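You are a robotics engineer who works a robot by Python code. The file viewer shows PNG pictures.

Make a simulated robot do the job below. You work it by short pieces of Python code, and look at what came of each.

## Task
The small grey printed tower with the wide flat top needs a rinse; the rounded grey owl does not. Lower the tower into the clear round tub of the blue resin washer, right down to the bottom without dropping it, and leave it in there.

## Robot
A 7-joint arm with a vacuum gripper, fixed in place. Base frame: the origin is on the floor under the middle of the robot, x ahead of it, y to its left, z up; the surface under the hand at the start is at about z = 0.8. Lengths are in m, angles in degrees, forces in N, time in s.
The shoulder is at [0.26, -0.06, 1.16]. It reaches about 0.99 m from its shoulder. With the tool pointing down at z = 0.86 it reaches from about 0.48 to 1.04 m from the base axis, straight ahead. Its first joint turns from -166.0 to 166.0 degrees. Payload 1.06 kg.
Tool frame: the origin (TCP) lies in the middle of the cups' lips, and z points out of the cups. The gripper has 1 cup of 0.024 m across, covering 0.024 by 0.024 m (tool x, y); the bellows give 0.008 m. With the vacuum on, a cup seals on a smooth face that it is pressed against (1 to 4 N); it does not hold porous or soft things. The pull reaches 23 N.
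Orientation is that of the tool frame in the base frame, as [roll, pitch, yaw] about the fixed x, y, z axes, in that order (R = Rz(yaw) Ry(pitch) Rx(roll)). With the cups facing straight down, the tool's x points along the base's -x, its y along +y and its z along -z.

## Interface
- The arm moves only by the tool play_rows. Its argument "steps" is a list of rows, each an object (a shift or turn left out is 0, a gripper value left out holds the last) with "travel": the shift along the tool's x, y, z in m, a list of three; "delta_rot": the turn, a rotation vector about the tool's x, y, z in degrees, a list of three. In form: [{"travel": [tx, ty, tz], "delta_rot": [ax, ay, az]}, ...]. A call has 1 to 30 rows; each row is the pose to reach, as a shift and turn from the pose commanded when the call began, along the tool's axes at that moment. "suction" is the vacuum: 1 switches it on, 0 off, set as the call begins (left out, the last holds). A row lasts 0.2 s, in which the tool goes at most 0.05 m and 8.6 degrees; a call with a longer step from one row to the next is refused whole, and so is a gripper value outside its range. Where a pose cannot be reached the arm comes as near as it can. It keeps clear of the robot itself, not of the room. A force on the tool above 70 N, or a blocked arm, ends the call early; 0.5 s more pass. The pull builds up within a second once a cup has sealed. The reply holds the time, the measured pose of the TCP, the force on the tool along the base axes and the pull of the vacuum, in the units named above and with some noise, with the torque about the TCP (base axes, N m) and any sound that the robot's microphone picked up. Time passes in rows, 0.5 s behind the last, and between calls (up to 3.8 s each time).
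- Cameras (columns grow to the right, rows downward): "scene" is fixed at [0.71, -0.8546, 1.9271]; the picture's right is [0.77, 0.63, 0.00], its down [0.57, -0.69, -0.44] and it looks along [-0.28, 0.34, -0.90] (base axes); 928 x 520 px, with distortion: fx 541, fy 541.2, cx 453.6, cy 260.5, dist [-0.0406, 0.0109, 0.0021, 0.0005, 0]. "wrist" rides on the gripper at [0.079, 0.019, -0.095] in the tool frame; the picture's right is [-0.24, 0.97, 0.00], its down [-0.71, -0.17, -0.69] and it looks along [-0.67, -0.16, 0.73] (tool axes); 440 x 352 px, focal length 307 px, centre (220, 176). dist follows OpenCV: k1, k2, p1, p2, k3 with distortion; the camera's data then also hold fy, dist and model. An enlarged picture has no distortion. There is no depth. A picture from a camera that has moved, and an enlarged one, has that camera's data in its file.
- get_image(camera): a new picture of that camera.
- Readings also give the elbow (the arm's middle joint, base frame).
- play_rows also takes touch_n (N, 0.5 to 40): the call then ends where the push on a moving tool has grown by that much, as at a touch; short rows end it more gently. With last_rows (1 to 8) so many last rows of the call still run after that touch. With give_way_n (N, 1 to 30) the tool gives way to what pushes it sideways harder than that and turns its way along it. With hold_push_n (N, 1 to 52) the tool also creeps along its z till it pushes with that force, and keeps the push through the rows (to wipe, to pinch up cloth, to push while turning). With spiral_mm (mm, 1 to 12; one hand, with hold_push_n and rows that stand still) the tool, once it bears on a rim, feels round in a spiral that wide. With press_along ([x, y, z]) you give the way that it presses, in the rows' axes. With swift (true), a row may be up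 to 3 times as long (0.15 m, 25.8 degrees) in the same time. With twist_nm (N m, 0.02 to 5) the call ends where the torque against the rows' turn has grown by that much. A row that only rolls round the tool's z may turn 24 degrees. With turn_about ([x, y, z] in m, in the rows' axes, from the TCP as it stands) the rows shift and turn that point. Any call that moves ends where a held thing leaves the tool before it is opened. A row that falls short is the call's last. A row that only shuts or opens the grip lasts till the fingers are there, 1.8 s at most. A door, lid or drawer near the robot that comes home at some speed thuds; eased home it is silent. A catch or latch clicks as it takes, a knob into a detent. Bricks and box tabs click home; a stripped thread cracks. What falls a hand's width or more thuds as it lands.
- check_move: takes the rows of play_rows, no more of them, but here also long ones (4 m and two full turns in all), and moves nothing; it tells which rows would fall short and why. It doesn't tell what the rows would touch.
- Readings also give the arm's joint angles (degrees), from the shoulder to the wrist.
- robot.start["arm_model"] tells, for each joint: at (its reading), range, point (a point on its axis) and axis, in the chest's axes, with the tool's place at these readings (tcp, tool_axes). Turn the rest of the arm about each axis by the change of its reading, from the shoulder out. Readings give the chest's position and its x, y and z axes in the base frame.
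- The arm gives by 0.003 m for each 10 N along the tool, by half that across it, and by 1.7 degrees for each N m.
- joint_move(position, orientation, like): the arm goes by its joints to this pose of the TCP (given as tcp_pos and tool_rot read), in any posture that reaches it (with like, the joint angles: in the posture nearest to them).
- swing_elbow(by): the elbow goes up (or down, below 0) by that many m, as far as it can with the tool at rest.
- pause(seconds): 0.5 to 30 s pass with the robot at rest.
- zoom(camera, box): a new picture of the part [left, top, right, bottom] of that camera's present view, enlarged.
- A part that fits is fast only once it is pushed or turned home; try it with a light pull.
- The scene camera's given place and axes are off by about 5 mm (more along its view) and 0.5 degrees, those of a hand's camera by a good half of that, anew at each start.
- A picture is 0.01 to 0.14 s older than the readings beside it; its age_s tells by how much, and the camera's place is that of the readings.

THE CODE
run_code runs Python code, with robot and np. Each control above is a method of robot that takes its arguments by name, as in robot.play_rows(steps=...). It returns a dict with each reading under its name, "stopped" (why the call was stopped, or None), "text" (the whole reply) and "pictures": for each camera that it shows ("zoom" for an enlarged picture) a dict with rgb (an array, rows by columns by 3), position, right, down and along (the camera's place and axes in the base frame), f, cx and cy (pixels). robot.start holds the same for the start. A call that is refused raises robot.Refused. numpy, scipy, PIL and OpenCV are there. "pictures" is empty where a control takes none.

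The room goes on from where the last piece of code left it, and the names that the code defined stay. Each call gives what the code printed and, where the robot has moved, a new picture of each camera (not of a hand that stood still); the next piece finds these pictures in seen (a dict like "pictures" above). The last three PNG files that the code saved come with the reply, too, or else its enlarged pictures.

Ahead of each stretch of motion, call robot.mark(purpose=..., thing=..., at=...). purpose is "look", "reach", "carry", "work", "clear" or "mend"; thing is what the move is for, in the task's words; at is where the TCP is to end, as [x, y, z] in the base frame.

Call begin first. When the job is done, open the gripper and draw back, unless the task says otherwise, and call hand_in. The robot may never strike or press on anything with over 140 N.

Request:
begin()

```text
The code runs in /workdir/runs/start0.
t: 0.0
tcp_pos: [-0.0413, -0.4888, 1.2095]
tool_rot: [-179.9, 0.0, -180.0]
force: [-0.2, 0.5, 0.7]
wrist_torque: [0.01, 0.01, 0.03]
pull: 0.0
joint angles: [118.5, 19.2, 0.9, 97.5, -0.3, 63.2, -117.5]
elbow: [0.1787, -0.2122, 1.5392]
chest position: [0.2605, -0.0005, 1.159]
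chest axes: [[1.0, 0.0, -0.0005], [0.0, 1.0, 0.001], [0.0005, -0.001, 1.0]]
at 0 s; pictures: scene, wrist
```

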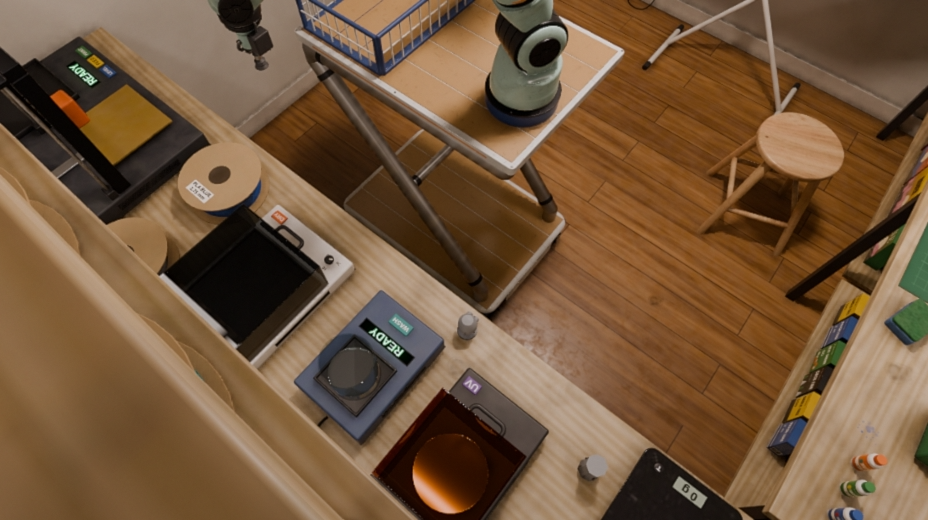

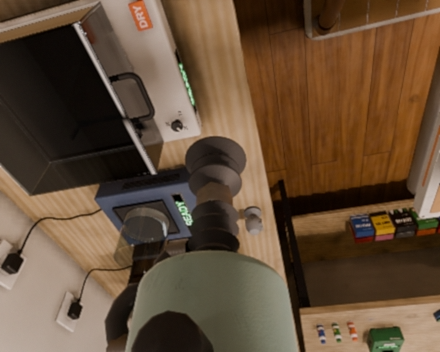

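```python
print(robot.start.keys())
print(robot.start['arm_model'])
for k,v in robot.start['pictures'].items():
    print(k,{a:b for a,b in v.items() if a!='rgb'})
z1=robot.zoom(camera='scene',box=[428,290,508,360])
z2=robot.zoom(camera='scene',box=[553,430,633,500])
z3=robot.zoom(camera='scene',box=[290,290,450,445])
for z in (z1,z2,z3):
    print({a:(b if a!='rgb' else b.shape) for a,b in z['pictures']['zoom'].items()})
```

```text
dict_keys(['stopped', 'text', 't', 'tcp_pos', 'tool_rot', 'force', 'wrist_torque', 'pull', 'joint angles', 'elbow', 'chest position', 'chest axes', 'pictures', 'arm_model'])
{'at': [118.48, 19.17, 0.91, 97.55, -0.32, 63.17, -117.49], 'range': [[-164.0, 164.0], [-84.0, 118.0], [-147.0, 147.0], [2.0, 147.0], [-164.0, 164.0], [-115.0, 115.0], [-172.0, 172.0]], 'point': [[-0.0005, -0.059, -0.1495], [-0.0006, -0.0589, 0.0005], [-0.0201, -0.0946, 0.1177], [-0.0828, -0.211, 0.3781], [-0.1395, -0.3196, 0.3608], [-0.3026, -0.4858, 0.2488], [-0.3026, -0.486, 0.1788]], 'axis': [[0.0005, -0.001, -1.0], [0.879, -0.4769, 0.0009], [-0.1571, -0.2877, 0.9447], [0.886, -0.4637, 0.0061], [-0.4119, -0.7929, -0.449], [0.8871, -0.4615, 0.0012], [-0.0002, -0.0029, -1.0]], 'slides': [False, False, False, False, False, False, False], 'tcp': [-0.3027, -0.4864, 0.0508], 'tool_axes': [[-1.0, -0.0001, 0.0002], [-0.0001, 1.0, -0.0029], [-0.0002, -0.0029, -1.0]]}
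scene {'position': array([ 0.71  , -0.8546,  1.9271]), 'right': array([0.7732, 0.6341, 0.    ]), 'down': array([ 0.5689, -0.6936, -0.4419]), 'along': array([-0.2802,  0.3417, -0.8971]), 'f': 541.0, 'cx': 453.6, 'cy': 260.5, 'fy': 541.2, 'dist': array([-0.0406,  0.0109,  0.0021,  0.0005,  0.    ]), 'model': 'radial', 'age_s': 0.093}
wrist {'position': array([-0.1197, -0.4697,  1.3031]), 'right': array([ 2.358e-01,  9.718e-01, -4.000e-04]), 'down': array([ 0.7091, -0.1719,  0.6838]), 'along': array([ 0.6645, -0.1615, -0.7296]), 'f': 307.2, 'cx': 220.0, 'cy': 176.0, 'age_s': 0.102}
{'position': array([ 0.71  , -0.8546,  1.9271]), 'right': array([0.7732, 0.6341, 0.    ]), 'down': array([ 0.5689, -0.6936, -0.4419]), 'along': array([-0.2802,  0.3417, -0.8971]), 'f': 4006.7, 'cx': 357.1, 'cy': -218.7, 'age_s': 0.093, 'rgb': (518, 928, 3)}
{'position': array([ 0.71  , -0.8546,  1.9271]), 'right': array([0.7732, 0.6341, 0.    ]), 'down': array([ 0.5689, -0.6936, -0.4419]), 'along': array([-0.2802,  0.3417, -0.8971]), 'f': 3930.3, 'cx': -555.9, 'cy': -1234.7, 'age_s': 0.093, 'rgb': (518, 928, 3)}
{'position': array([ 0.71  , -0.8546,  1.9271]), 'right': array([0.7732, 0.6341, 0.    ]), 'down': array([ 0.5689, -0.6936, -0.4419]), 'along': array([-0.2802,  0.3417, -0.8971]), 'f': 1798.0, 'cx': 743.7, 'cy': -98.2, 'age_s': 0.093, 'rgb': (518, 928, 3)}
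at 0 s; pictures: 002_zoom.png, 003_zoom.png, 004_zoom.png
```

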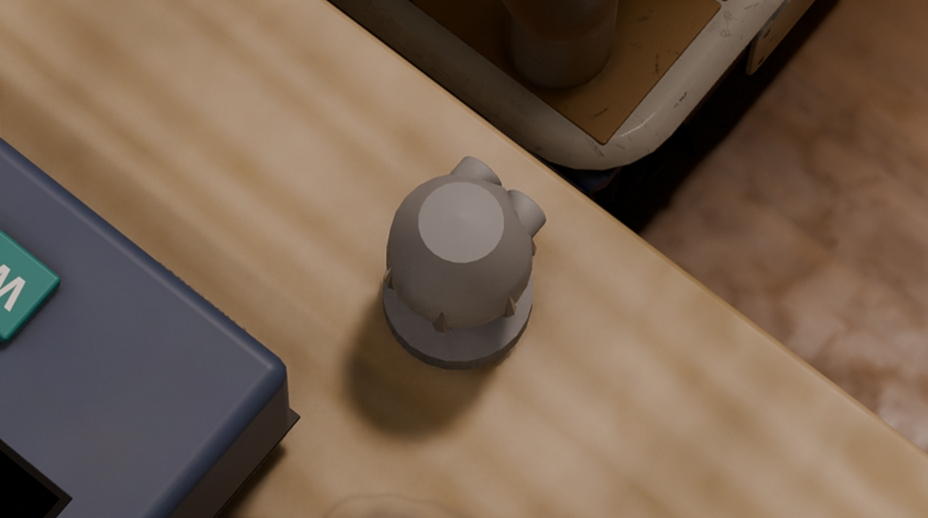

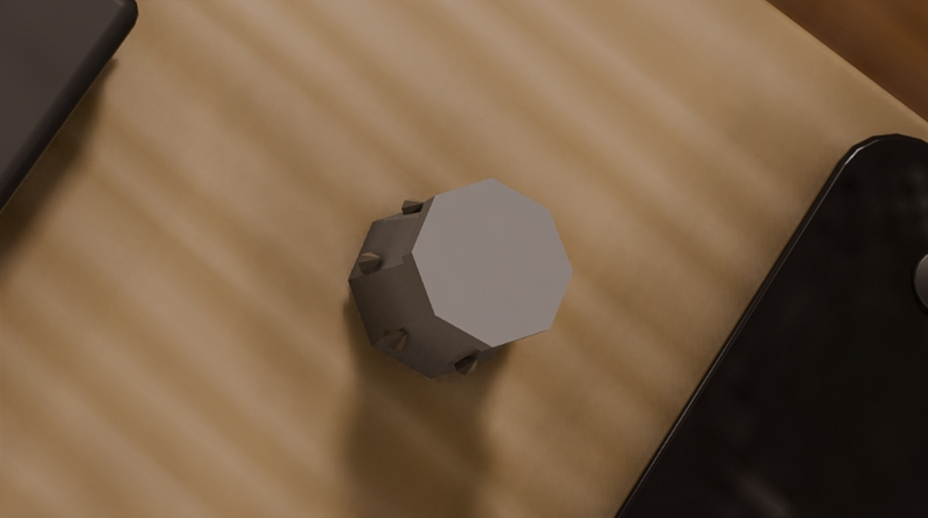

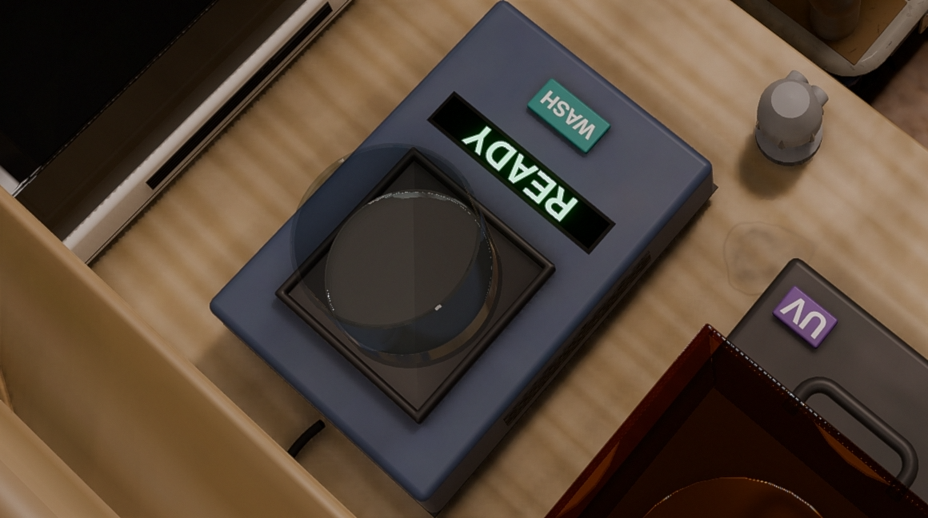

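```python
z4=robot.zoom(camera='scene',box=[305,325,400,420])
z5=robot.zoom(camera='wrist',box=[90,165,210,285])
z6=robot.zoom(camera='wrist',box=[200,170,320,290])
for z in (z4,z5,z6):
    print({a:(b if a!='rgb' else b.shape) for a,b in z['pictures']['zoom'].items()})
```

```text
{'position': array([ 0.71  , -0.8546,  1.9271]), 'right': array([0.7732, 0.6341, 0.    ]), 'down': array([ 0.5689, -0.6936, -0.4419]), 'along': array([-0.2802,  0.3417, -0.8971]), 'f': 2931.1, 'cx': 1014.1, 'cy': -349.4, 'age_s': 0.093, 'rgb': (518, 928, 3)}
{'position': array([-0.1197, -0.4697,  1.3031]), 'right': array([ 2.358e-01,  9.718e-01, -4.000e-04]), 'down': array([ 0.7091, -0.1719,  0.6838]), 'along': array([ 0.6645, -0.1615, -0.7296]), 'f': 901.0, 'cx': 425.3, 'cy': 32.3, 'age_s': 0.102, 'rgb': (352, 440, 3)}
{'position': array([-0.1197, -0.4697,  1.3031]), 'right': array([ 2.358e-01,  9.718e-01, -4.000e-04]), 'down': array([ 0.7091, -0.1719,  0.6838]), 'along': array([ 0.6645, -0.1615, -0.7296]), 'f': 901.0, 'cx': 102.7, 'cy': 17.6, 'age_s': 0.102, 'rgb': (352, 440, 3)}
at 0 s; pictures: 005_zoom.png, 006_zoom.png, 007_zoom.png
```

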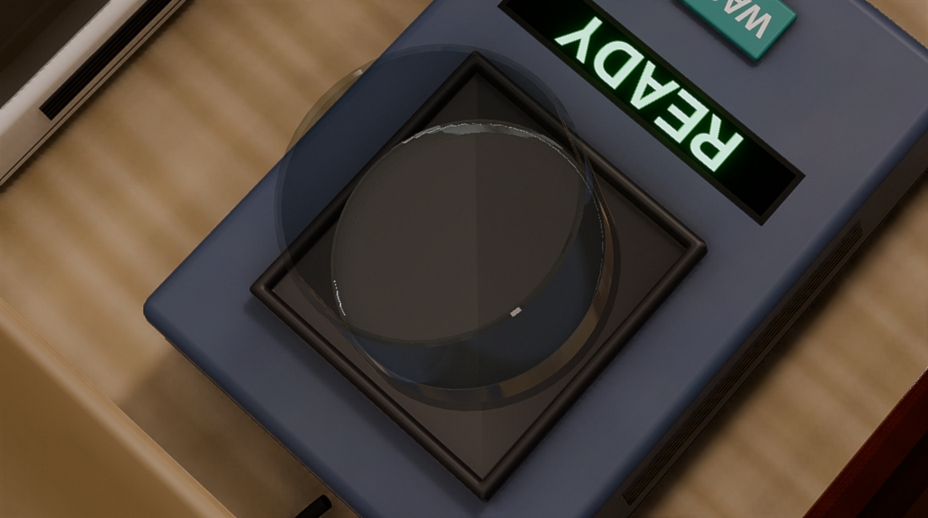

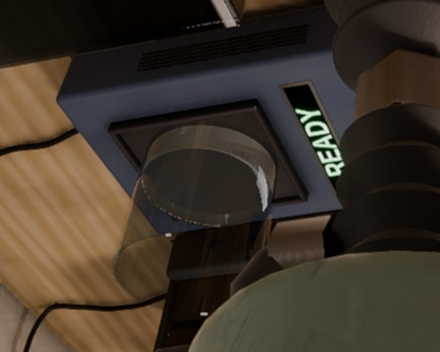

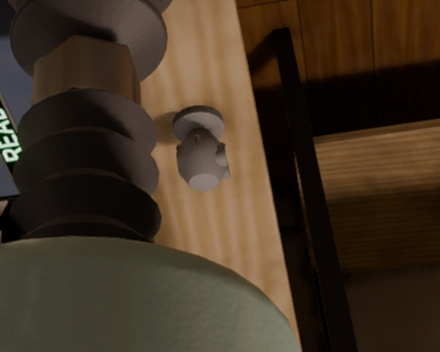

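```python
from scipy.spatial.transform import Rotation as Rot
from scipy.optimize import least_squares
from PIL import Image
import cv2
def P(z): return z['pictures']['zoom']
def ray(c,u,v):
    d=np.array(c['along'])+np.array(c['right'])*(u-c['cx'])/c['f']+np.array(c['down'])*(v-c['cy'])/c.get('fy',c['f'])
    return np.array(c['position']),d/np.linalg.norm(d)
def onz(c,u,v,z):
    p,d=ray(c,u,v); return p+d*(z-p[2])/d[2]
def proj(c,X):
    X=np.atleast_2d(X)-c['position']
    w=X@c['along']
    return np.c_[c['cx']+c['f']*(X@c['right'])/w, c['cy']+c['f']*(X@c['down'])/w]
def tri(*rs):
    A=np.zeros((3,3));b=np.zeros(3)
    for p,d in rs:
        M=np.eye(3)-np.outer(d,d);A+=M;b+=M@p
    X=np.linalg.solve(A,b)
    return X.round(4),[round(float(np.linalg.norm(np.cross(X-p,d))),4) for p,d in rs]
print('frame -x-y',tri(ray(P(z4),250,289),ray(P(z5),108,125)))
print('frame -x+y',tri(ray(P(z4),476,52),ray(P(z5),257,101)))
print('frame +x+y',tri(ray(P(z4),708,247),ray(P(z5),308,201)))
print('washer -x-y',tri(ray(P(z4),144,308),ray(P(z5),57,99)))
print('display -x-y',tri(ray(P(z3),428,119),ray(P(z5),279,86)))
print('owl top',tri(ray(P(z1),461,222),ray(P(z6),204,182)))
print('owl base',tri(ray(P(z1),458,295),ray(P(z6),198,126)))
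for zz in (0.8,0.83,0.85,0.87):
    print(zz,'tower top',onz(P(z2),492,263,zz),'corner',onz(P(z2),412,253,zz),'base corner',onz(P(z2),349,280,0.8))
im=Image.fromarray(P(z5)['rgb']).resize((1320,1056),Image.BICUBIC)
a=(np.array(im)/255.)**0.6*255
Image.fromarray(a.astype(np.uint8)).save('a.png')
a=(np.array(Image.fromarray(P(z4)['rgb']).crop((220,0,740,518)).resize((1040,1036),Image.BICUBIC))/255.)**0.5*255
Image.fromarray(a.astype(np.uint8)).save('b.png')
```

```text
frame -x-y (array([ 0.3247, -0.8259,  0.8549]), [0.0017, 0.0017])
frame -x+y (array([ 0.3256, -0.707 ,  0.8552]), [0.002, 0.002])
frame +x+y (array([ 0.4454, -0.7076,  0.8591]), [0.0017, 0.0017])
washer -x-y (array([ 0.2967, -0.8554,  0.847 ]), [0.0017, 0.0017])
display -x-y (array([ 0.3178, -0.6872,  0.8516]), [0.0017, 0.0017])
owl top (array([ 0.4865, -0.5333,  0.8554]), [0.0019, 0.0019])
owl base (array([ 0.4875, -0.5337,  0.7949]), [0.0019, 0.0019])
0.8 tower top [ 0.86099242 -0.59389212  0.8       ] corner [ 0.84295332 -0.60541557  0.8       ] base corner [ 0.83361494 -0.6218882   0.8       ]
0.83 tower top [ 0.85697346 -0.60083138  0.83      ] corner [ 0.8394145  -0.61204811  0.83      ] base corner [ 0.83361494 -0.6218882   0.8       ]
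0.85 tower top [ 0.85429415 -0.60545755  0.85      ] corner [ 0.83705529 -0.6164698   0.85      ] base corner [ 0.83361494 -0.6218882   0.8       ]
0.87 tower top [ 0.85161484 -0.61008372  0.87      ] corner [ 0.83469608 -0.62089149  0.87      ] base corner [ 0.83361494 -0.6218882   0.8       ]
at 0 s; pictures: a.png, b.png
```

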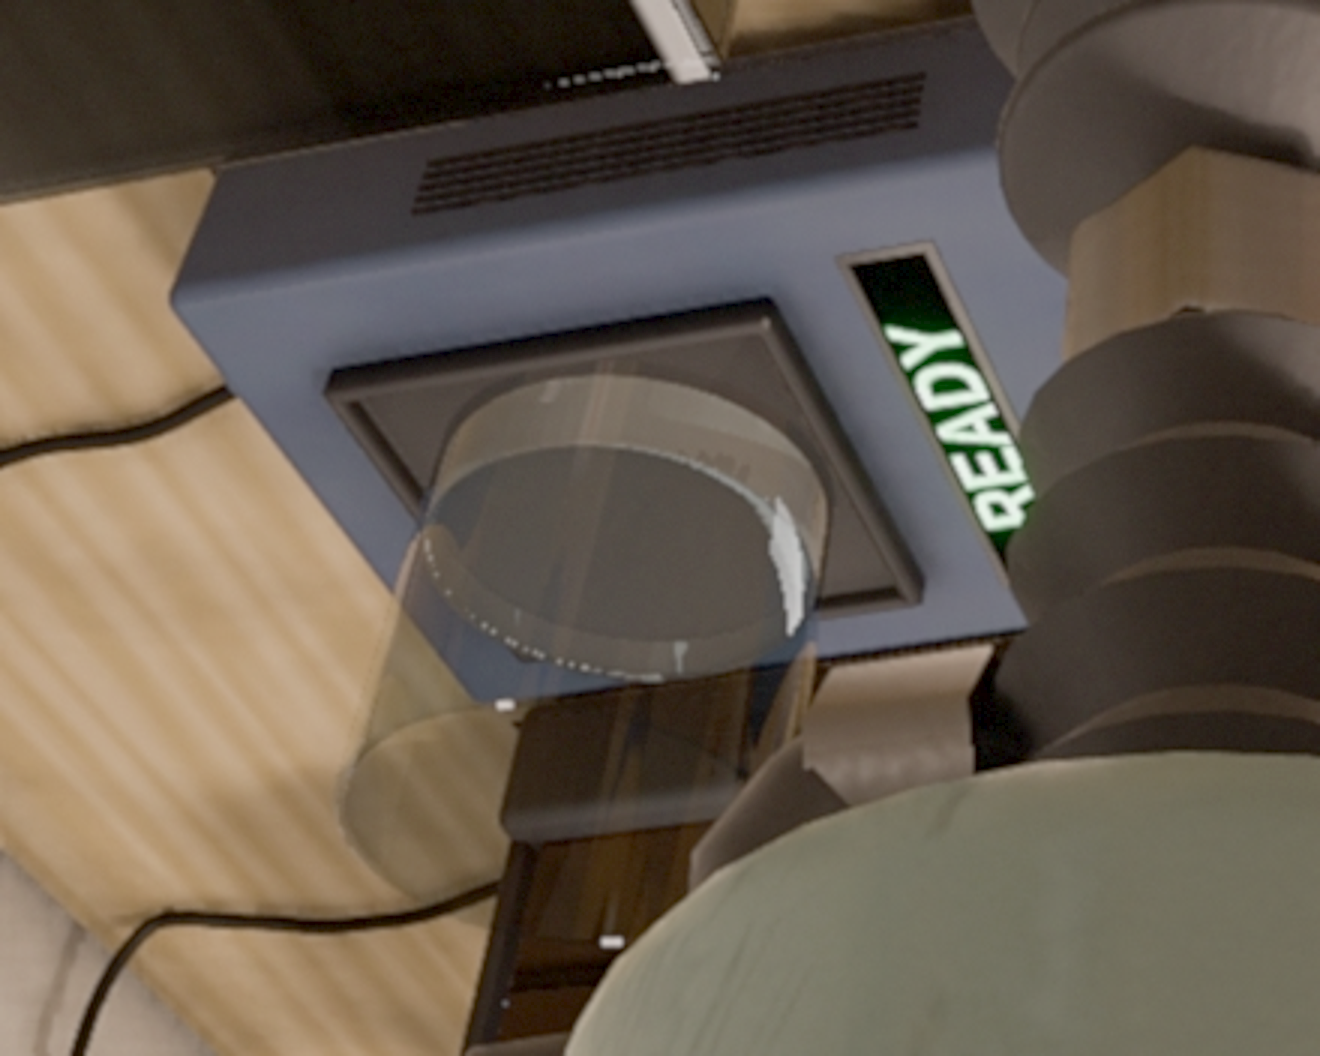

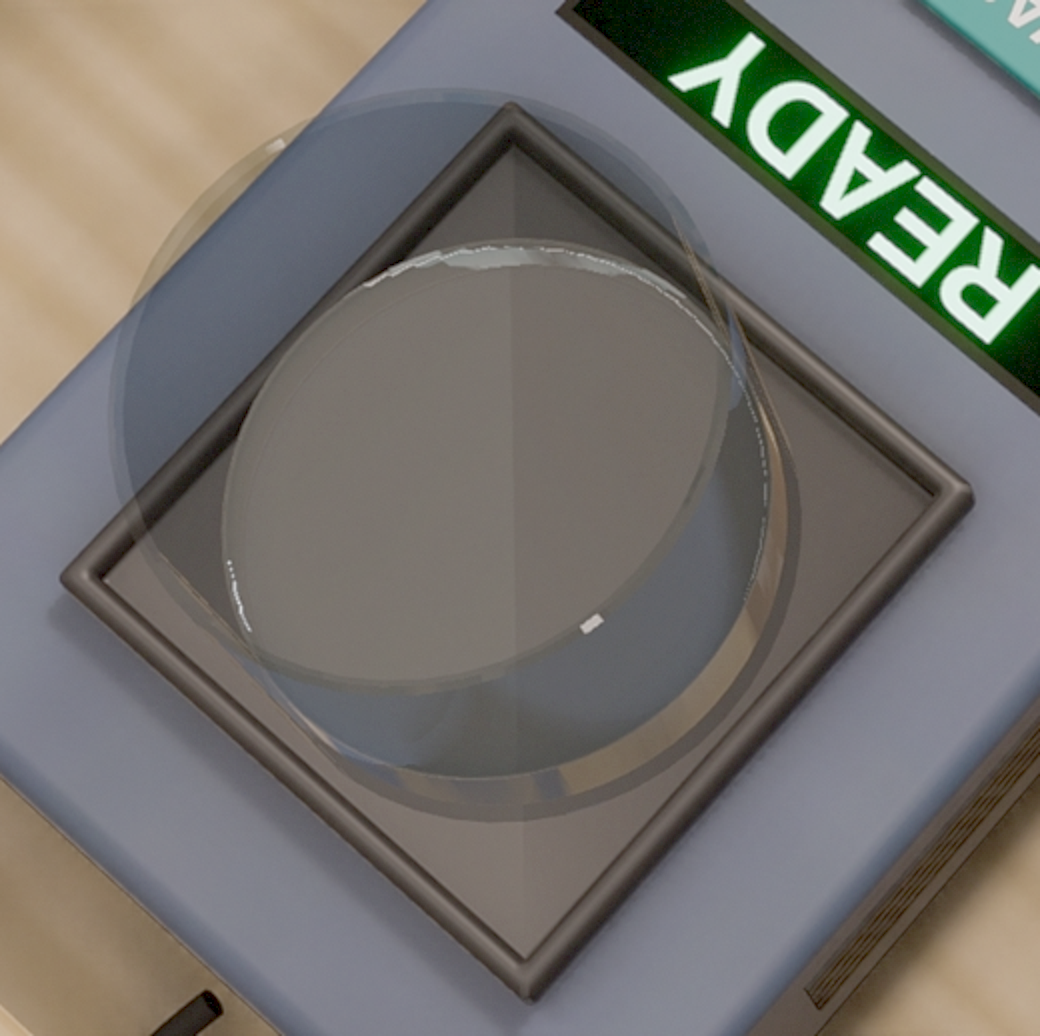

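```python
def circ(pts):
    pts=np.array(pts)[:,:2]
    r=least_squares(lambda q:np.linalg.norm(pts-q[:2],axis=1)-q[2],[*pts.mean(0),0.05])
    return r.x.round(4),np.abs(r.fun).max().round(4)
rim=[(440,88),(278,140),(108,410),(400,695),(598,631),(688,215),(160,245),(580,115)]
bot=[(801,520),(510,822),(690,750),(770,655),(410,803)]
liq=[(222,500),(500,242),(768,480),(480,777),(370,285),(680,295),(250,630),(700,675)]
for zz in (0.92,0.94,0.95,0.96,0.97,0.98):
    print('rim',zz,circ([onz(P(z4),220+x/2,y/2,zz) for x,y in rim]))
for zz in (0.85,0.855):
    print('bot',zz,circ([onz(P(z4),220+x/2,y/2,zz) for x,y in bot]))
for zz in (0.87,0.88):
    print('liq',zz,circ([onz(P(z4),220+x/2,y/2,zz) for x,y in liq]))
rimw=[(505,703),(400,732),(340,800),(370,868),(430,905),(612,945)]
for zz in (0.94,0.95,0.96,0.97):
    print('rimw',zz,circ([onz(P(z5),x/3,y/3,zz) for x,y in rimw]))
top=[(493,178),(550,210),(573,271),(550,329),(492,347),(435,315),(412,253),(435,196)]
for zz in (0.84,0.85,0.86,0.87):
    print('top',zz,circ([onz(P(z2),x,y,zz) for x,y in top]))
base=[(372,222),(349,280),(372,343),(430,377)]
for zz in (0.79,0.8):
    print('base',zz,circ([onz(P(z2),x,y,zz) for x,y in base]))
z7=robot.zoom(camera='scene',box=[190,0,300,90])
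print(proj(P(z7),robot.start['tcp_pos']))
z8=robot.zoom(camera='scene',box=[0,0,464,520])
```

```text
rim 0.92 (array([ 0.3718, -0.7648,  0.0546]), np.float64(0.0007))
rim 0.94 (array([ 0.3785, -0.7666,  0.0535]), np.float64(0.0007))
rim 0.95 (array([ 0.3818, -0.7675,  0.053 ]), np.float64(0.0007))
rim 0.96 (array([ 0.3852, -0.7684,  0.0524]), np.float64(0.0007))
rim 0.97 (array([ 0.3886, -0.7693,  0.0519]), np.float64(0.0007))
rim 0.98 (array([ 0.3919, -0.7702,  0.0514]), np.float64(0.0007))
bot 0.85 (array([ 0.3837, -0.7677,  0.0511]), np.float64(0.0003))
bot 0.855 (array([ 0.3852, -0.7681,  0.0509]), np.float64(0.0003))
liq 0.87 (array([ 0.3811, -0.7674,  0.0495]), np.float64(0.0009))
liq 0.88 (array([ 0.3842, -0.7682,  0.0491]), np.float64(0.0009))
rimw 0.94 (array([ 0.4115, -0.7788,  0.0546]), np.float64(0.001))
rimw 0.95 (array([ 0.3969, -0.7702,  0.0531]), np.float64(0.001))
rimw 0.96 (array([ 0.3822, -0.7617,  0.0516]), np.float64(0.0009))
rimw 0.97 (array([ 0.3676, -0.7532,  0.0501]), np.float64(0.0009))
top 0.84 (array([ 0.8556, -0.6028,  0.0208]), np.float64(0.0))
top 0.85 (array([ 0.8542, -0.6051,  0.0206]), np.float64(0.0))
top 0.86 (array([ 0.8529, -0.6074,  0.0204]), np.float64(0.0))
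top 0.87 (array([ 0.8515, -0.6098,  0.0202]), np.float64(0.0))
base 0.79 (array([ 0.8533, -0.6074,  0.0224]), np.float64(0.0))
base 0.8 (array([ 0.8521, -0.6096,  0.0222]), np.float64(0.0))
[[570.00990686 358.71486678]]
at 0 s; pictures: 008_zoom.png, 009_zoom.png
```

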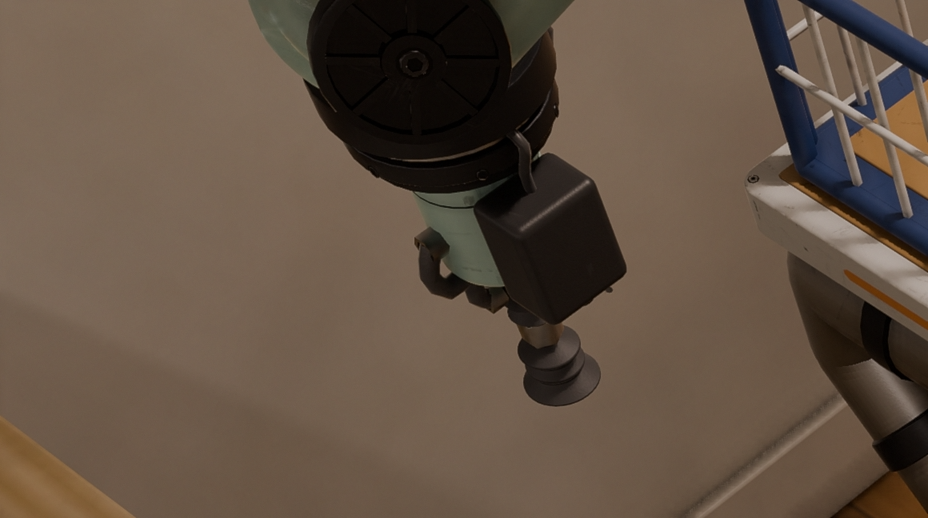

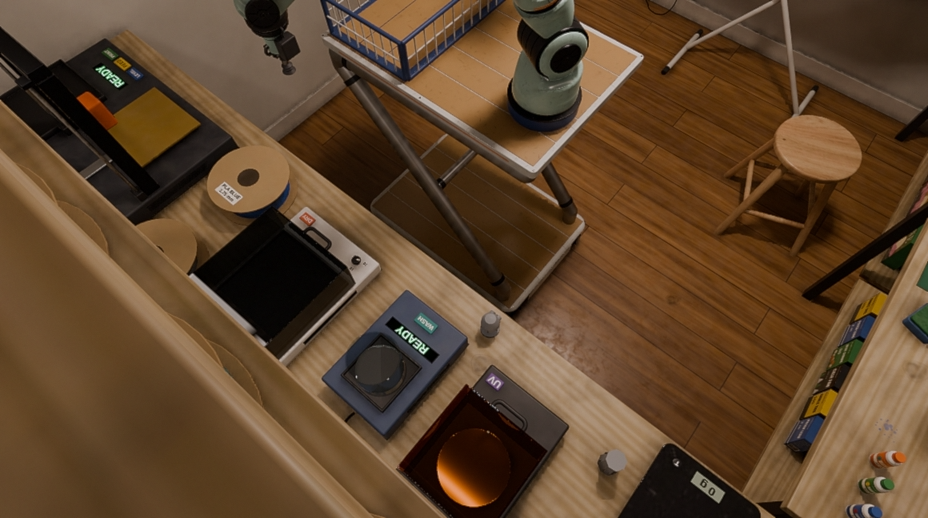

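```python
def Rof(rpy): return Rot.from_euler('xyz',rpy,degrees=True)
p0=np.array(robot.start['tcp_pos']);R0=Rof(robot.start['tool_rot'])
Rd=Rof([180,0,180])
def row(pc,Rc,p,R):
    return {'travel':[float(a) for a in Rc.inv().apply(np.array(p)-pc)],'delta_rot':[float(a) for a in (Rc.inv()*R).as_rotvec(degrees=True)]}
for tgt in ([0.853,-0.607,0.93],[0.853,-0.607,0.86],[0.845,-0.6,0.86],[0.385,-0.767,0.92]):
    r=robot.check_move(steps=[row(p0,R0,tgt,Rd)])
    print(tgt,r['text'])
```

```text
[0.853, -0.607, 0.93] would fall short: row 1 (row 1: the arm is stretched; short by 0.011 m and 0.0 degrees; no clear posture reaches the last pose from here; it does with the tool turned by [0.0, -30.0, 0.0] degrees about the base axes)
[0.853, -0.607, 0.86] would fall short: row 1 (row 1: the arm is stretched; short by 0.022 m and 0.0 degrees; no clear posture reaches the last pose from here; it does with the tool turned by [-21.0, -21.0, 0.0] degrees about the base axes)
[0.845, -0.6, 0.86] would fall short: row 1 (row 1: the arm is stretched; short by 0.009 m and 0.0 degrees; no clear posture reaches the last pose from here; it does with the tool turned by [0.0, -30.0, 0.0] degrees about the base axes)
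[0.385, -0.767, 0.92] every row is in reach
at 0 s; pictures: scene, wrist
```

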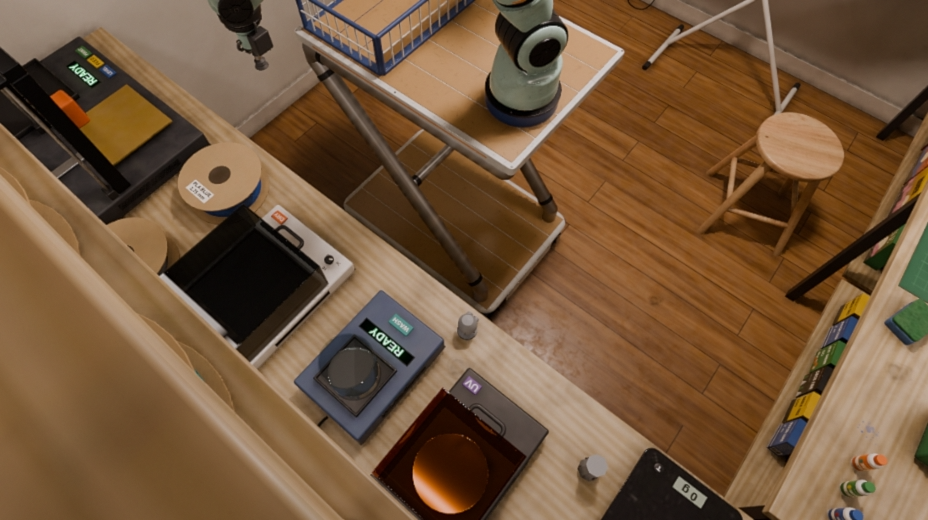

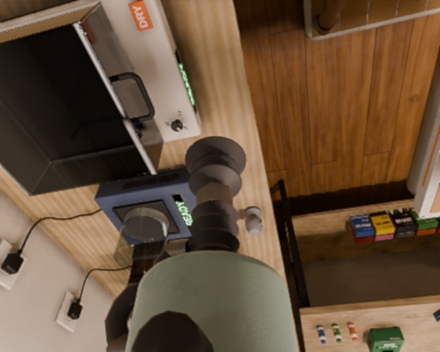

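```python
S=np.array([0.26,-0.0595,1.159])
def leanR(tgt,deg,yaw=0):
    d=np.array(tgt)[:2]-S[:2];d/=np.linalg.norm(d)
    ax=np.array([d[1],-d[0],0])  # turns -z toward d
    return Rot.from_rotvec(ax*deg,degrees=True)*Rot.from_euler('z',yaw,degrees=True)*Rd
print(leanR([0.853,-0.607,0.86],8).apply([0,0,1]))
for tgt in ([0.853,-0.607,0.855],[0.847,-0.6,0.855]):
  for a in (3,4,5,6,7,8,10):
    r=robot.check_move(steps=[row(p0,R0,tgt,leanR(tgt,a))])
    print(tgt,a,r['text'][:90])
c=P(z7)
print(c['f'])
cup=[(524,384),(560,406),(600,373),(535,401),(590,393)]
print(circ([onz(c,u,v,1.2095) for u,v in cup]))
for zz in (1.24,1.25,1.26,1.27,1.28,1.29,1.30):
    print(zz,[(onz(c,u+8,v-21,zz)-p0).round(3) for u,v in ((555,324),(627,273),(507,297),(440,298),(420,240))])
z9=robot.zoom(camera='scene',box=[360,360,560,520])
z10=robot.zoom(camera='scene',box=[460,0,600,130])
print(proj(P(z10),[S,S-[0,0,0.15],S-[0,0,0.34]]))
```

```text
[ 0.10225496 -0.09440909 -0.99026807]
[0.853, -0.607, 0.855] 3 would fall short: row 1 (row 1: the arm is stretched; short by 0.011 m and 0.0 degrees; no
[0.853, -0.607, 0.855] 4 would fall short: row 1 (row 1: the arm is stretched; short by 0.008 m and 0.0 degrees; an
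[0.853, -0.607, 0.855] 5 every row is in reach
[0.853, -0.607, 0.855] 6 every row is in reach
[0.853, -0.607, 0.855] 7 every row is in reach
[0.853, -0.607, 0.855] 8 every row is in reach
[0.853, -0.607, 0.855] 10 every row is in reach
[0.847, -0.6, 0.855] 3 every row is in reach
[0.847, -0.6, 0.855] 4 every row is in reach
[0.847, -0.6, 0.855] 5 every row is in reach
[0.847, -0.6, 0.855] 6 every row is in reach
[0.847, -0.6, 0.855] 7 every row is in reach
[0.847, -0.6, 0.855] 8 every row is in reach
[0.847, -0.6, 0.855] 10 every row is in reach
2981.4
(array([-0.0367, -0.4964,  0.0123]), np.float64(0.0001))
1.24 [array([ 0.012, -0.001,  0.03 ]), array([0.013, 0.029, 0.03 ]), array([-0.009, -0.002,  0.03 ]), array([-0.025, -0.016,  0.03 ]), array([-0.05 , -0.003,  0.03 ])]
1.25 [array([ 0.023, -0.006,  0.04 ]), array([0.023, 0.023, 0.04 ]), array([ 0.002, -0.008,  0.04 ]), array([-0.014, -0.021,  0.04 ]), array([-0.039, -0.008,  0.04 ])]
1.26 [array([ 0.033, -0.011,  0.05 ]), array([0.034, 0.018, 0.05 ]), array([ 0.013, -0.013,  0.05 ]), array([-0.003, -0.026,  0.05 ]), array([-0.027, -0.014,  0.05 ])]
1.27 [array([ 0.044, -0.017,  0.06 ]), array([0.045, 0.012, 0.06 ]), array([ 0.024, -0.018,  0.06 ]), array([ 0.009, -0.032,  0.06 ]), array([-0.015, -0.019,  0.06 ])]
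1.28 [array([ 0.055, -0.022,  0.07 ]), array([0.056, 0.006, 0.07 ]), array([ 0.035, -0.024,  0.07 ]), array([ 0.02 , -0.037,  0.07 ]), array([-0.004, -0.024,  0.07 ])]
1.29 [array([ 0.066, -0.027,  0.081]), array([0.066, 0.   , 0.081]), array([ 0.046, -0.029,  0.081]), array([ 0.031, -0.042,  0.081]), array([ 0.008, -0.03 ,  0.081])]
1.3 [array([ 0.077, -0.033,  0.091]), array([ 0.077, -0.005,  0.091]), array([ 0.057, -0.034,  0.091]), array([ 0.043, -0.047,  0.091]), array([ 0.02 , -0.035,  0.091])]
[[465.50609835 121.71188191]
 [432.20029008 335.62263709]
 [399.25797688 547.19879939]]
at 0 s; pictures: scene, wrist, 029_zoom.png, 030_zoom.png
```

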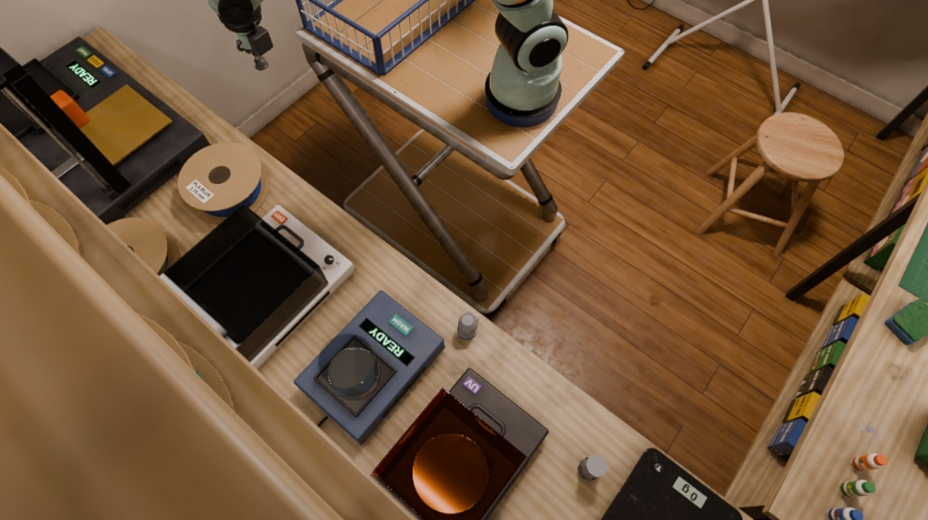

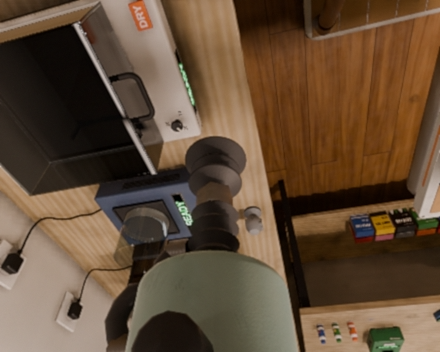

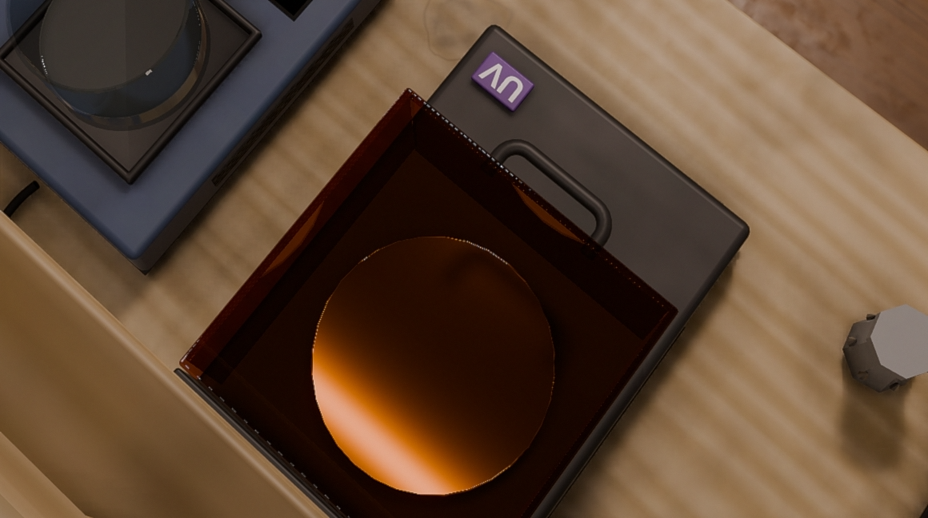

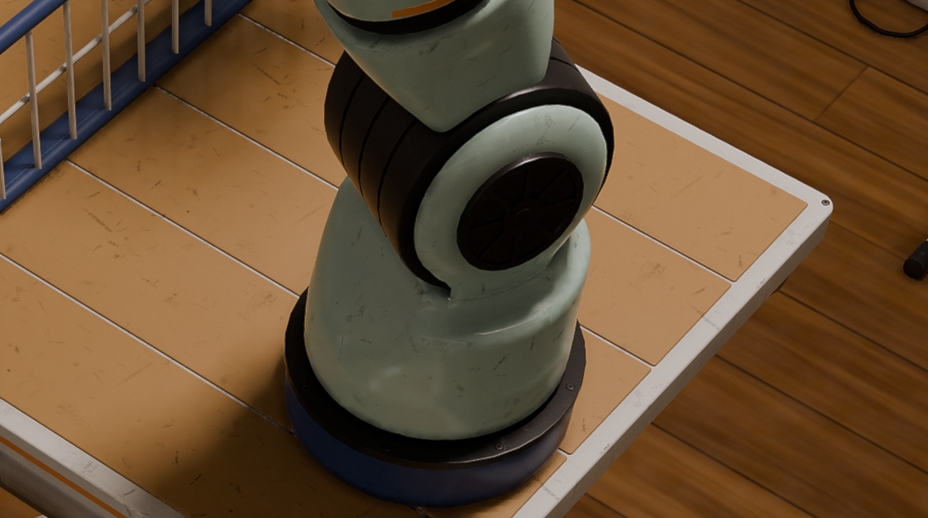

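```python
from scipy.spatial.transform import Slerp
pc=p0.copy();Rc=R0
def bez(pts,n=400):
    t=np.linspace(0,1,n)[:,None];Q=[np.array(p,float)[None]*np.ones((n,1)) for p in pts]
    while len(Q)>1: Q=[a*(1-t)+b*t for a,b in zip(Q[:-1],Q[1:])]
    return Q[0]
def plan(path,R1,step=0.045,ramp=3):
    s=np.r_[0,np.cumsum(np.linalg.norm(np.diff(path,axis=0),axis=1))];L=s[-1]
    for n in range(2,31):
        w=np.array([min(1,(i+0.7)/ramp,(n-i-0.3)/ramp) for i in range(n)])
        if w.max()/w.sum()*L<=step:break
    u=np.cumsum(w)/w.sum();u[-1]=1
    sl=Slerp([0,1],Rot.concatenate([Rc,R1]))
    return [row(pc,Rc,[np.interp(a*L,s,path[:,k]) for k in range(3)],sl(min(a,1))) for a in u]
hov=np.array([0.844,-0.597,0.92]);Rh=leanR(hov,4)
rows=plan(bez([pc,[0.72,-0.57,1.15],hov]),Rh,0.048)
ck=robot.check_move(steps=rows);print(len(rows),ck['text'])
if 'every row' in ck['text']:
    robot.mark(purpose='reach',thing='grey printed tower',at=hov.tolist())
    r=robot.play_rows(steps=rows,suction=0) if False else robot.play_rows(steps=rows)
    print(r['text']);pc=hov.copy();Rc=Rh
```

```text
23 every row is in reach
t: 5.7
tcp_pos: [0.8422, -0.5946, 0.9208]
tool_rot: [-177.5, 2.8, 179.9]
force: [-0.2, -1.0, -0.3]
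wrist_torque: [0.01, 0.03, 0.01]
pull: 0.1
joint angles: [43.3, 77.0, 20.2, 36.3, -22.2, 65.2, -30.1]
elbow: [0.5668, -0.3346, 1.2163]
joints allow a turn about the tool's z of: [210.0, -150.0]
chest position: [0.2604, -0.0007, 1.159]
chest axes: [[1.0, 0.0, -0.0012], [0.0, 1.0, 0.0012], [0.0012, -0.0012, 1.0]]
at 6 s; pictures: scene, wrist
```

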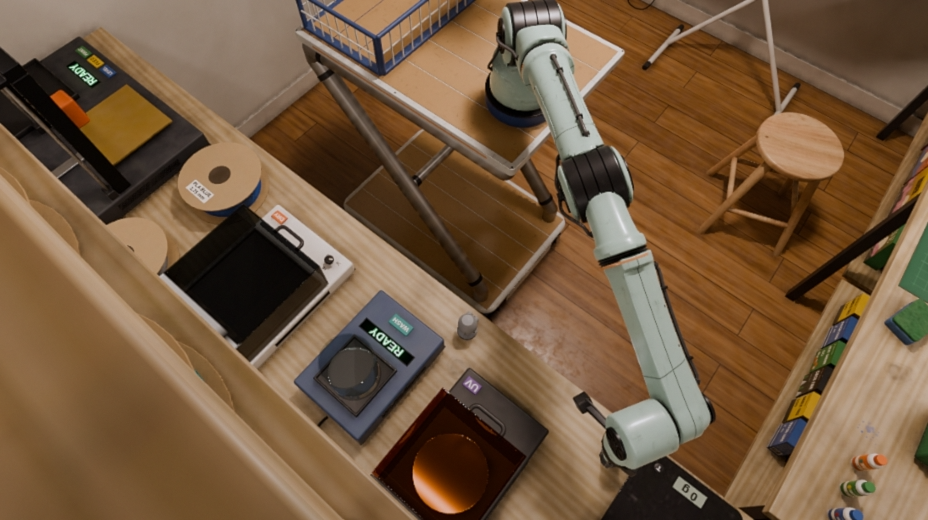

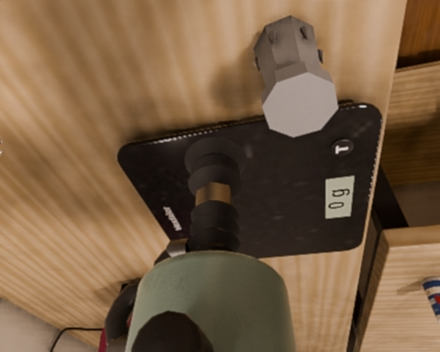

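```python
w1=seen['wrist'];print({a:b for a,b in w1.items() if a!='rgb'})
print(tri(ray(w1,300,104),ray(P(z2),492,263)))
print('tcp px',proj(w1,r['tcp_pos']))
for zz in (0.84,0.86,0.88):print(onz(w1,300,104,zz))
z11=robot.zoom(camera='wrist',box=[220,5,380,145])
z12=robot.zoom(camera='scene',box=[560,390,700,520])
print({a:b for a,b in P(z11).items() if a!='rgb'})
print(proj(P(z12),r['tcp_pos']),proj(P(z12),w1['position']))
```

```text
{'position': array([ 0.7598, -0.5721,  1.0113]), 'right': array([ 0.2375,  0.9708, -0.0335]), 'down': array([ 0.6748, -0.1401,  0.7247]), 'along': array([ 0.6988, -0.1948, -0.6883]), 'f': 307.2, 'cx': 220.0, 'cy': 176.0, 'age_s': 0.099}
(array([ 0.8603, -0.5804,  0.8526]), [0.0256, 0.0256])
tcp px [[221.87588019 159.11502622]]
[ 0.87885631 -0.55414778  0.84      ]
[ 0.86495598 -0.55624378  0.86      ]
[ 0.85105565 -0.55833978  0.88      ]
{'position': array([ 0.7598, -0.5721,  1.0113]), 'right': array([ 0.2375,  0.9708, -0.0335]), 'down': array([ 0.6748, -0.1401,  0.7247]), 'along': array([ 0.6988, -0.1948, -0.6883]), 'f': 772.3, 'cx': 18.9, 'cy': 429.9, 'age_s': 0.099}
[[359.34861059 244.83081753]] [[276.78271371  47.30774774]]
at 6 s; pictures: 035_zoom.png, 036_zoom.png
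```

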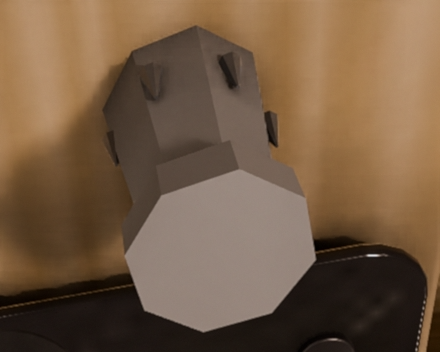

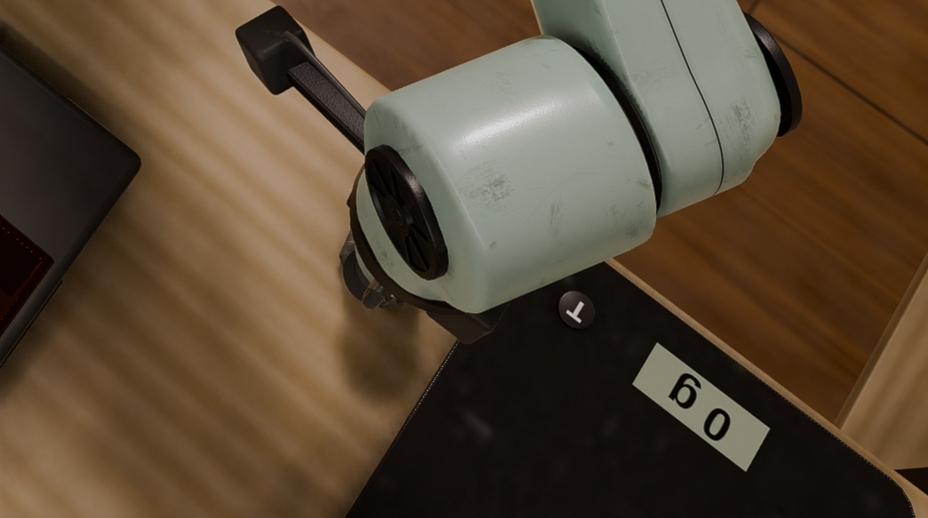

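```python
z13=robot.zoom(camera='scene',box=[553,430,633,500])
a=P(z2)['rgb'];b=P(z13)['rgb']
Image.fromarray(np.vstack([a,b])).save('cmp.png')
s0=robot.start['pictures']['scene']['rgb'].astype(int);s1=seen['scene']['rgb'].astype(int)
Image.fromarray(np.clip(np.abs(s0-s1)*3,0,255).astype(np.uint8)).save('diff.png')
c=P(z11)
topw=[(240,169),(305,197),(316,260),(273,314),(205,331),(144,311),(125,258),(160,195)]
for zz in (0.85,0.86,0.865,0.87,0.875,0.88):
    print(zz,circ([onz(c,u,v,zz) for u,v in topw]))
basew=[(103,109),(132,50),(197,26),(255,52)]
for zz in (0.79,0.8,0.81):
    print(zz,circ([onz(c,u,v,zz) for u,v in basew]))
print('T key',tri(ray(w1,343,148),ray(P(z12),577,310)))
print('display corner',tri(ray(w1,326,177),ray(P(z12),632,383)),tri(ray(w1,351,216),ray(P(z12),770,428)))
```

```text
0.85 (array([ 0.8745, -0.5553,  0.0232]), np.float64(0.0004))
0.86 (array([ 0.8673, -0.5563,  0.0218]), np.float64(0.0004))
0.865 (array([ 0.8638, -0.5569,  0.0211]), np.float64(0.0004))
0.87 (array([ 0.8602, -0.5574,  0.0203]), np.float64(0.0004))
0.875 (array([ 0.8567, -0.5579,  0.0196]), np.float64(0.0004))
0.88 (array([ 0.8531, -0.5584,  0.0189]), np.float64(0.0004))
0.79 (array([ 0.8649, -0.5564,  0.0235]), np.float64(0.0003))
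0.8 (array([ 0.8601, -0.5571,  0.0224]), np.float64(0.0003))
0.81 (array([ 0.8554, -0.5578,  0.0214]), np.float64(0.0003))
T key (array([ 0.9586, -0.5185,  0.802 ]), [0.0027, 0.0027])
display corner (array([ 0.9972, -0.5313,  0.7992]), [0.0016, 0.0016]) (array([ 1.0568, -0.5076,  0.807 ]), [0.0029, 0.0029])
at 6 s; pictures: cmp.png, diff.png
```

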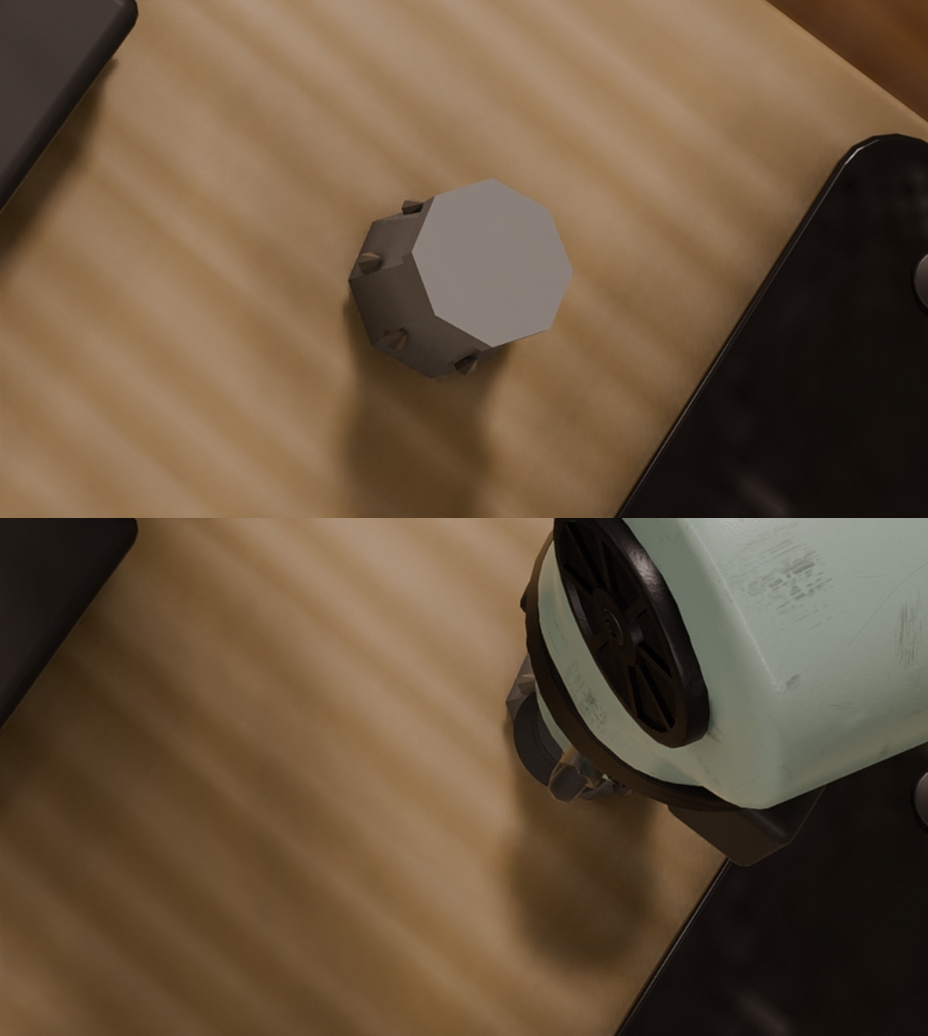

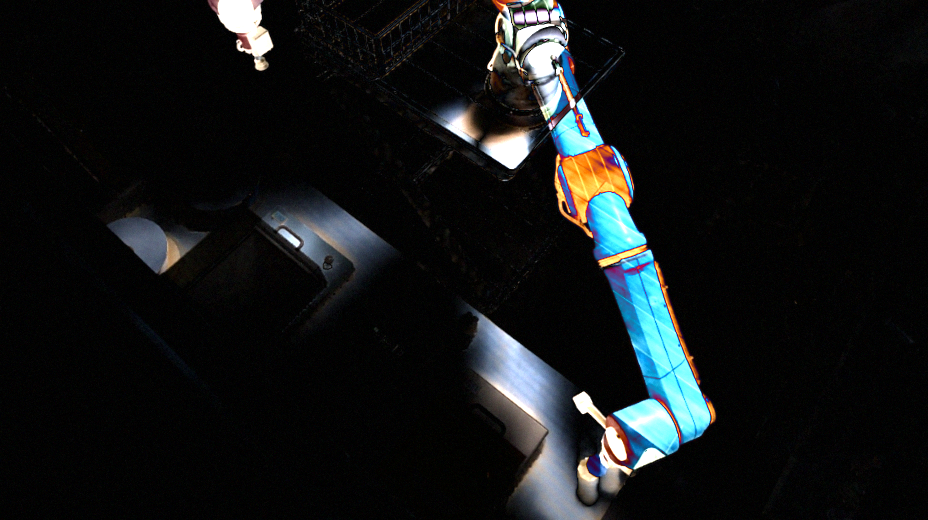

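```python
print('shift',onz(P(z13),506,184,0.8)-onz(P(z2),349,280,0.8))
z14=robot.zoom(camera='wrist',box=[170,120,270,200])
c=P(z14)
pm=np.array(r['tcp_pos']);Rm=Rof(r['tool_rot'])
th=np.linspace(0,2*np.pi,40)
ring=pm+Rm.apply(np.c_[0.012*np.cos(th),0.012*np.sin(th),0*th])
im=((c['rgb']/255.)**0.45*255).astype(np.uint8);im=cv2.resize(im,None,fx=2,fy=2)
for u,v in proj(c,ring):cv2.circle(im,(int(2*u),int(2*v)),2,(255,0,0),-1)
Image.fromarray(im).save('cup.png');print(c['f'])
w=robot.get_image(camera='wrist')['pictures']['wrist']
print(np.abs(w['rgb'].astype(int)-w1['rgb']).mean())
for a in (0,1,2):
    tg=[0.862,-0.555,0.857]
    print(a,robot.check_move(steps=[row(pc,Rc,tg,leanR(tg,a))])['text'])
```

```text
shift [0.01938683 0.0474687  0.        ]
1351.6
8.176011535812671
0 every row is in reach
1 every row is in reach
2 every row is in reach
at 6 s; pictures: scene, wrist, cup.png
```

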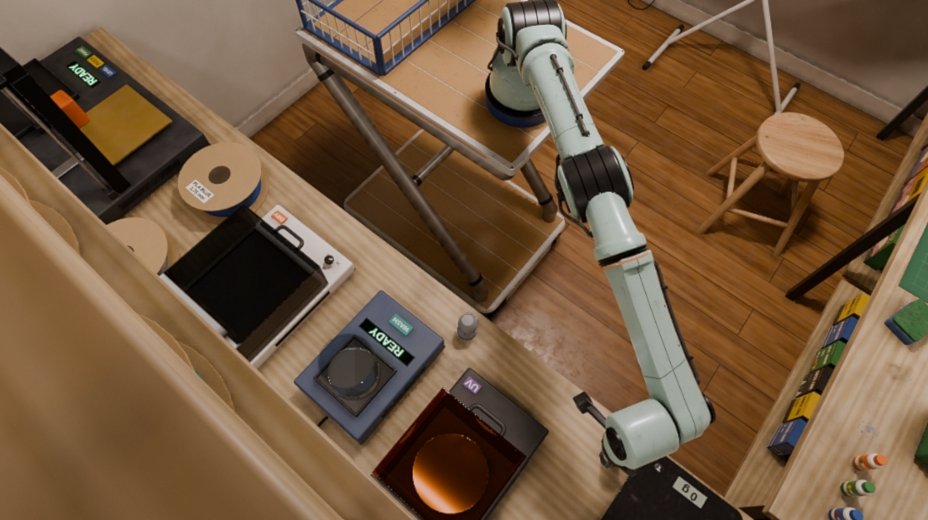

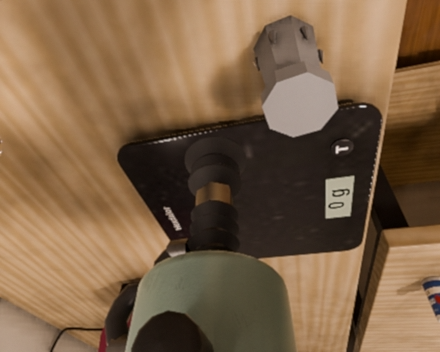

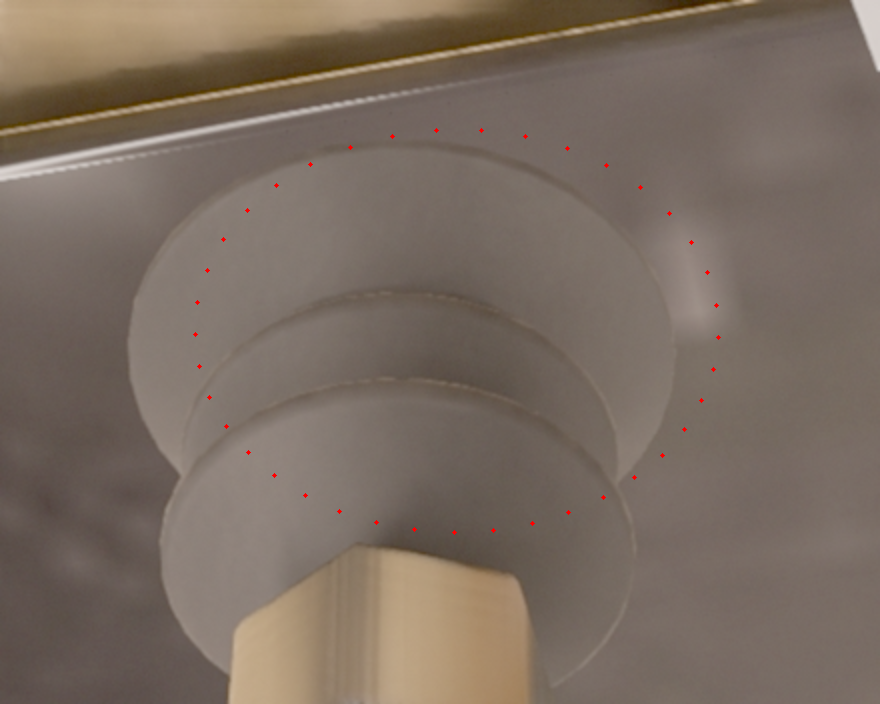

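```python
pre=np.array([0.862,-0.5548,0.884]);Rp=leanR(pre,0.7)
rows=plan(bez([pc,[0.860,-0.558,0.912],pre]),Rp,0.02,2)
robot.mark(purpose='reach',thing='grey printed tower',at=[0.862,-0.555,0.865])
r=robot.play_rows(steps=rows);print(r['text']);pc=pre.copy();Rc=Rp
z15=robot.zoom(camera='wrist',box=[140,50,300,190])
```

```text
t: 7.1
tcp_pos: [0.8601, -0.554, 0.8836]
tool_rot: [-179.3, 0.4, 179.9]
force: [0.2, -0.2, -0.3]
wrist_torque: [0.01, 0.01, -0.01]
pull: 0.1
joint angles: [40.3, 78.8, 19.5, 38.3, -21.6, 64.3, -26.8]
elbow: [0.5825, -0.315, 1.2034]
joints allow a turn about the tool's z of: [210.0, -160.0]
chest position: [0.2605, -0.0007, 1.1589]
chest axes: [[1.0, 0.0, -0.0013], [0.0, 1.0, 0.0012], [0.0013, -0.0012, 1.0]]
at 7 s; pictures: scene, wrist, 045_zoom.png
```

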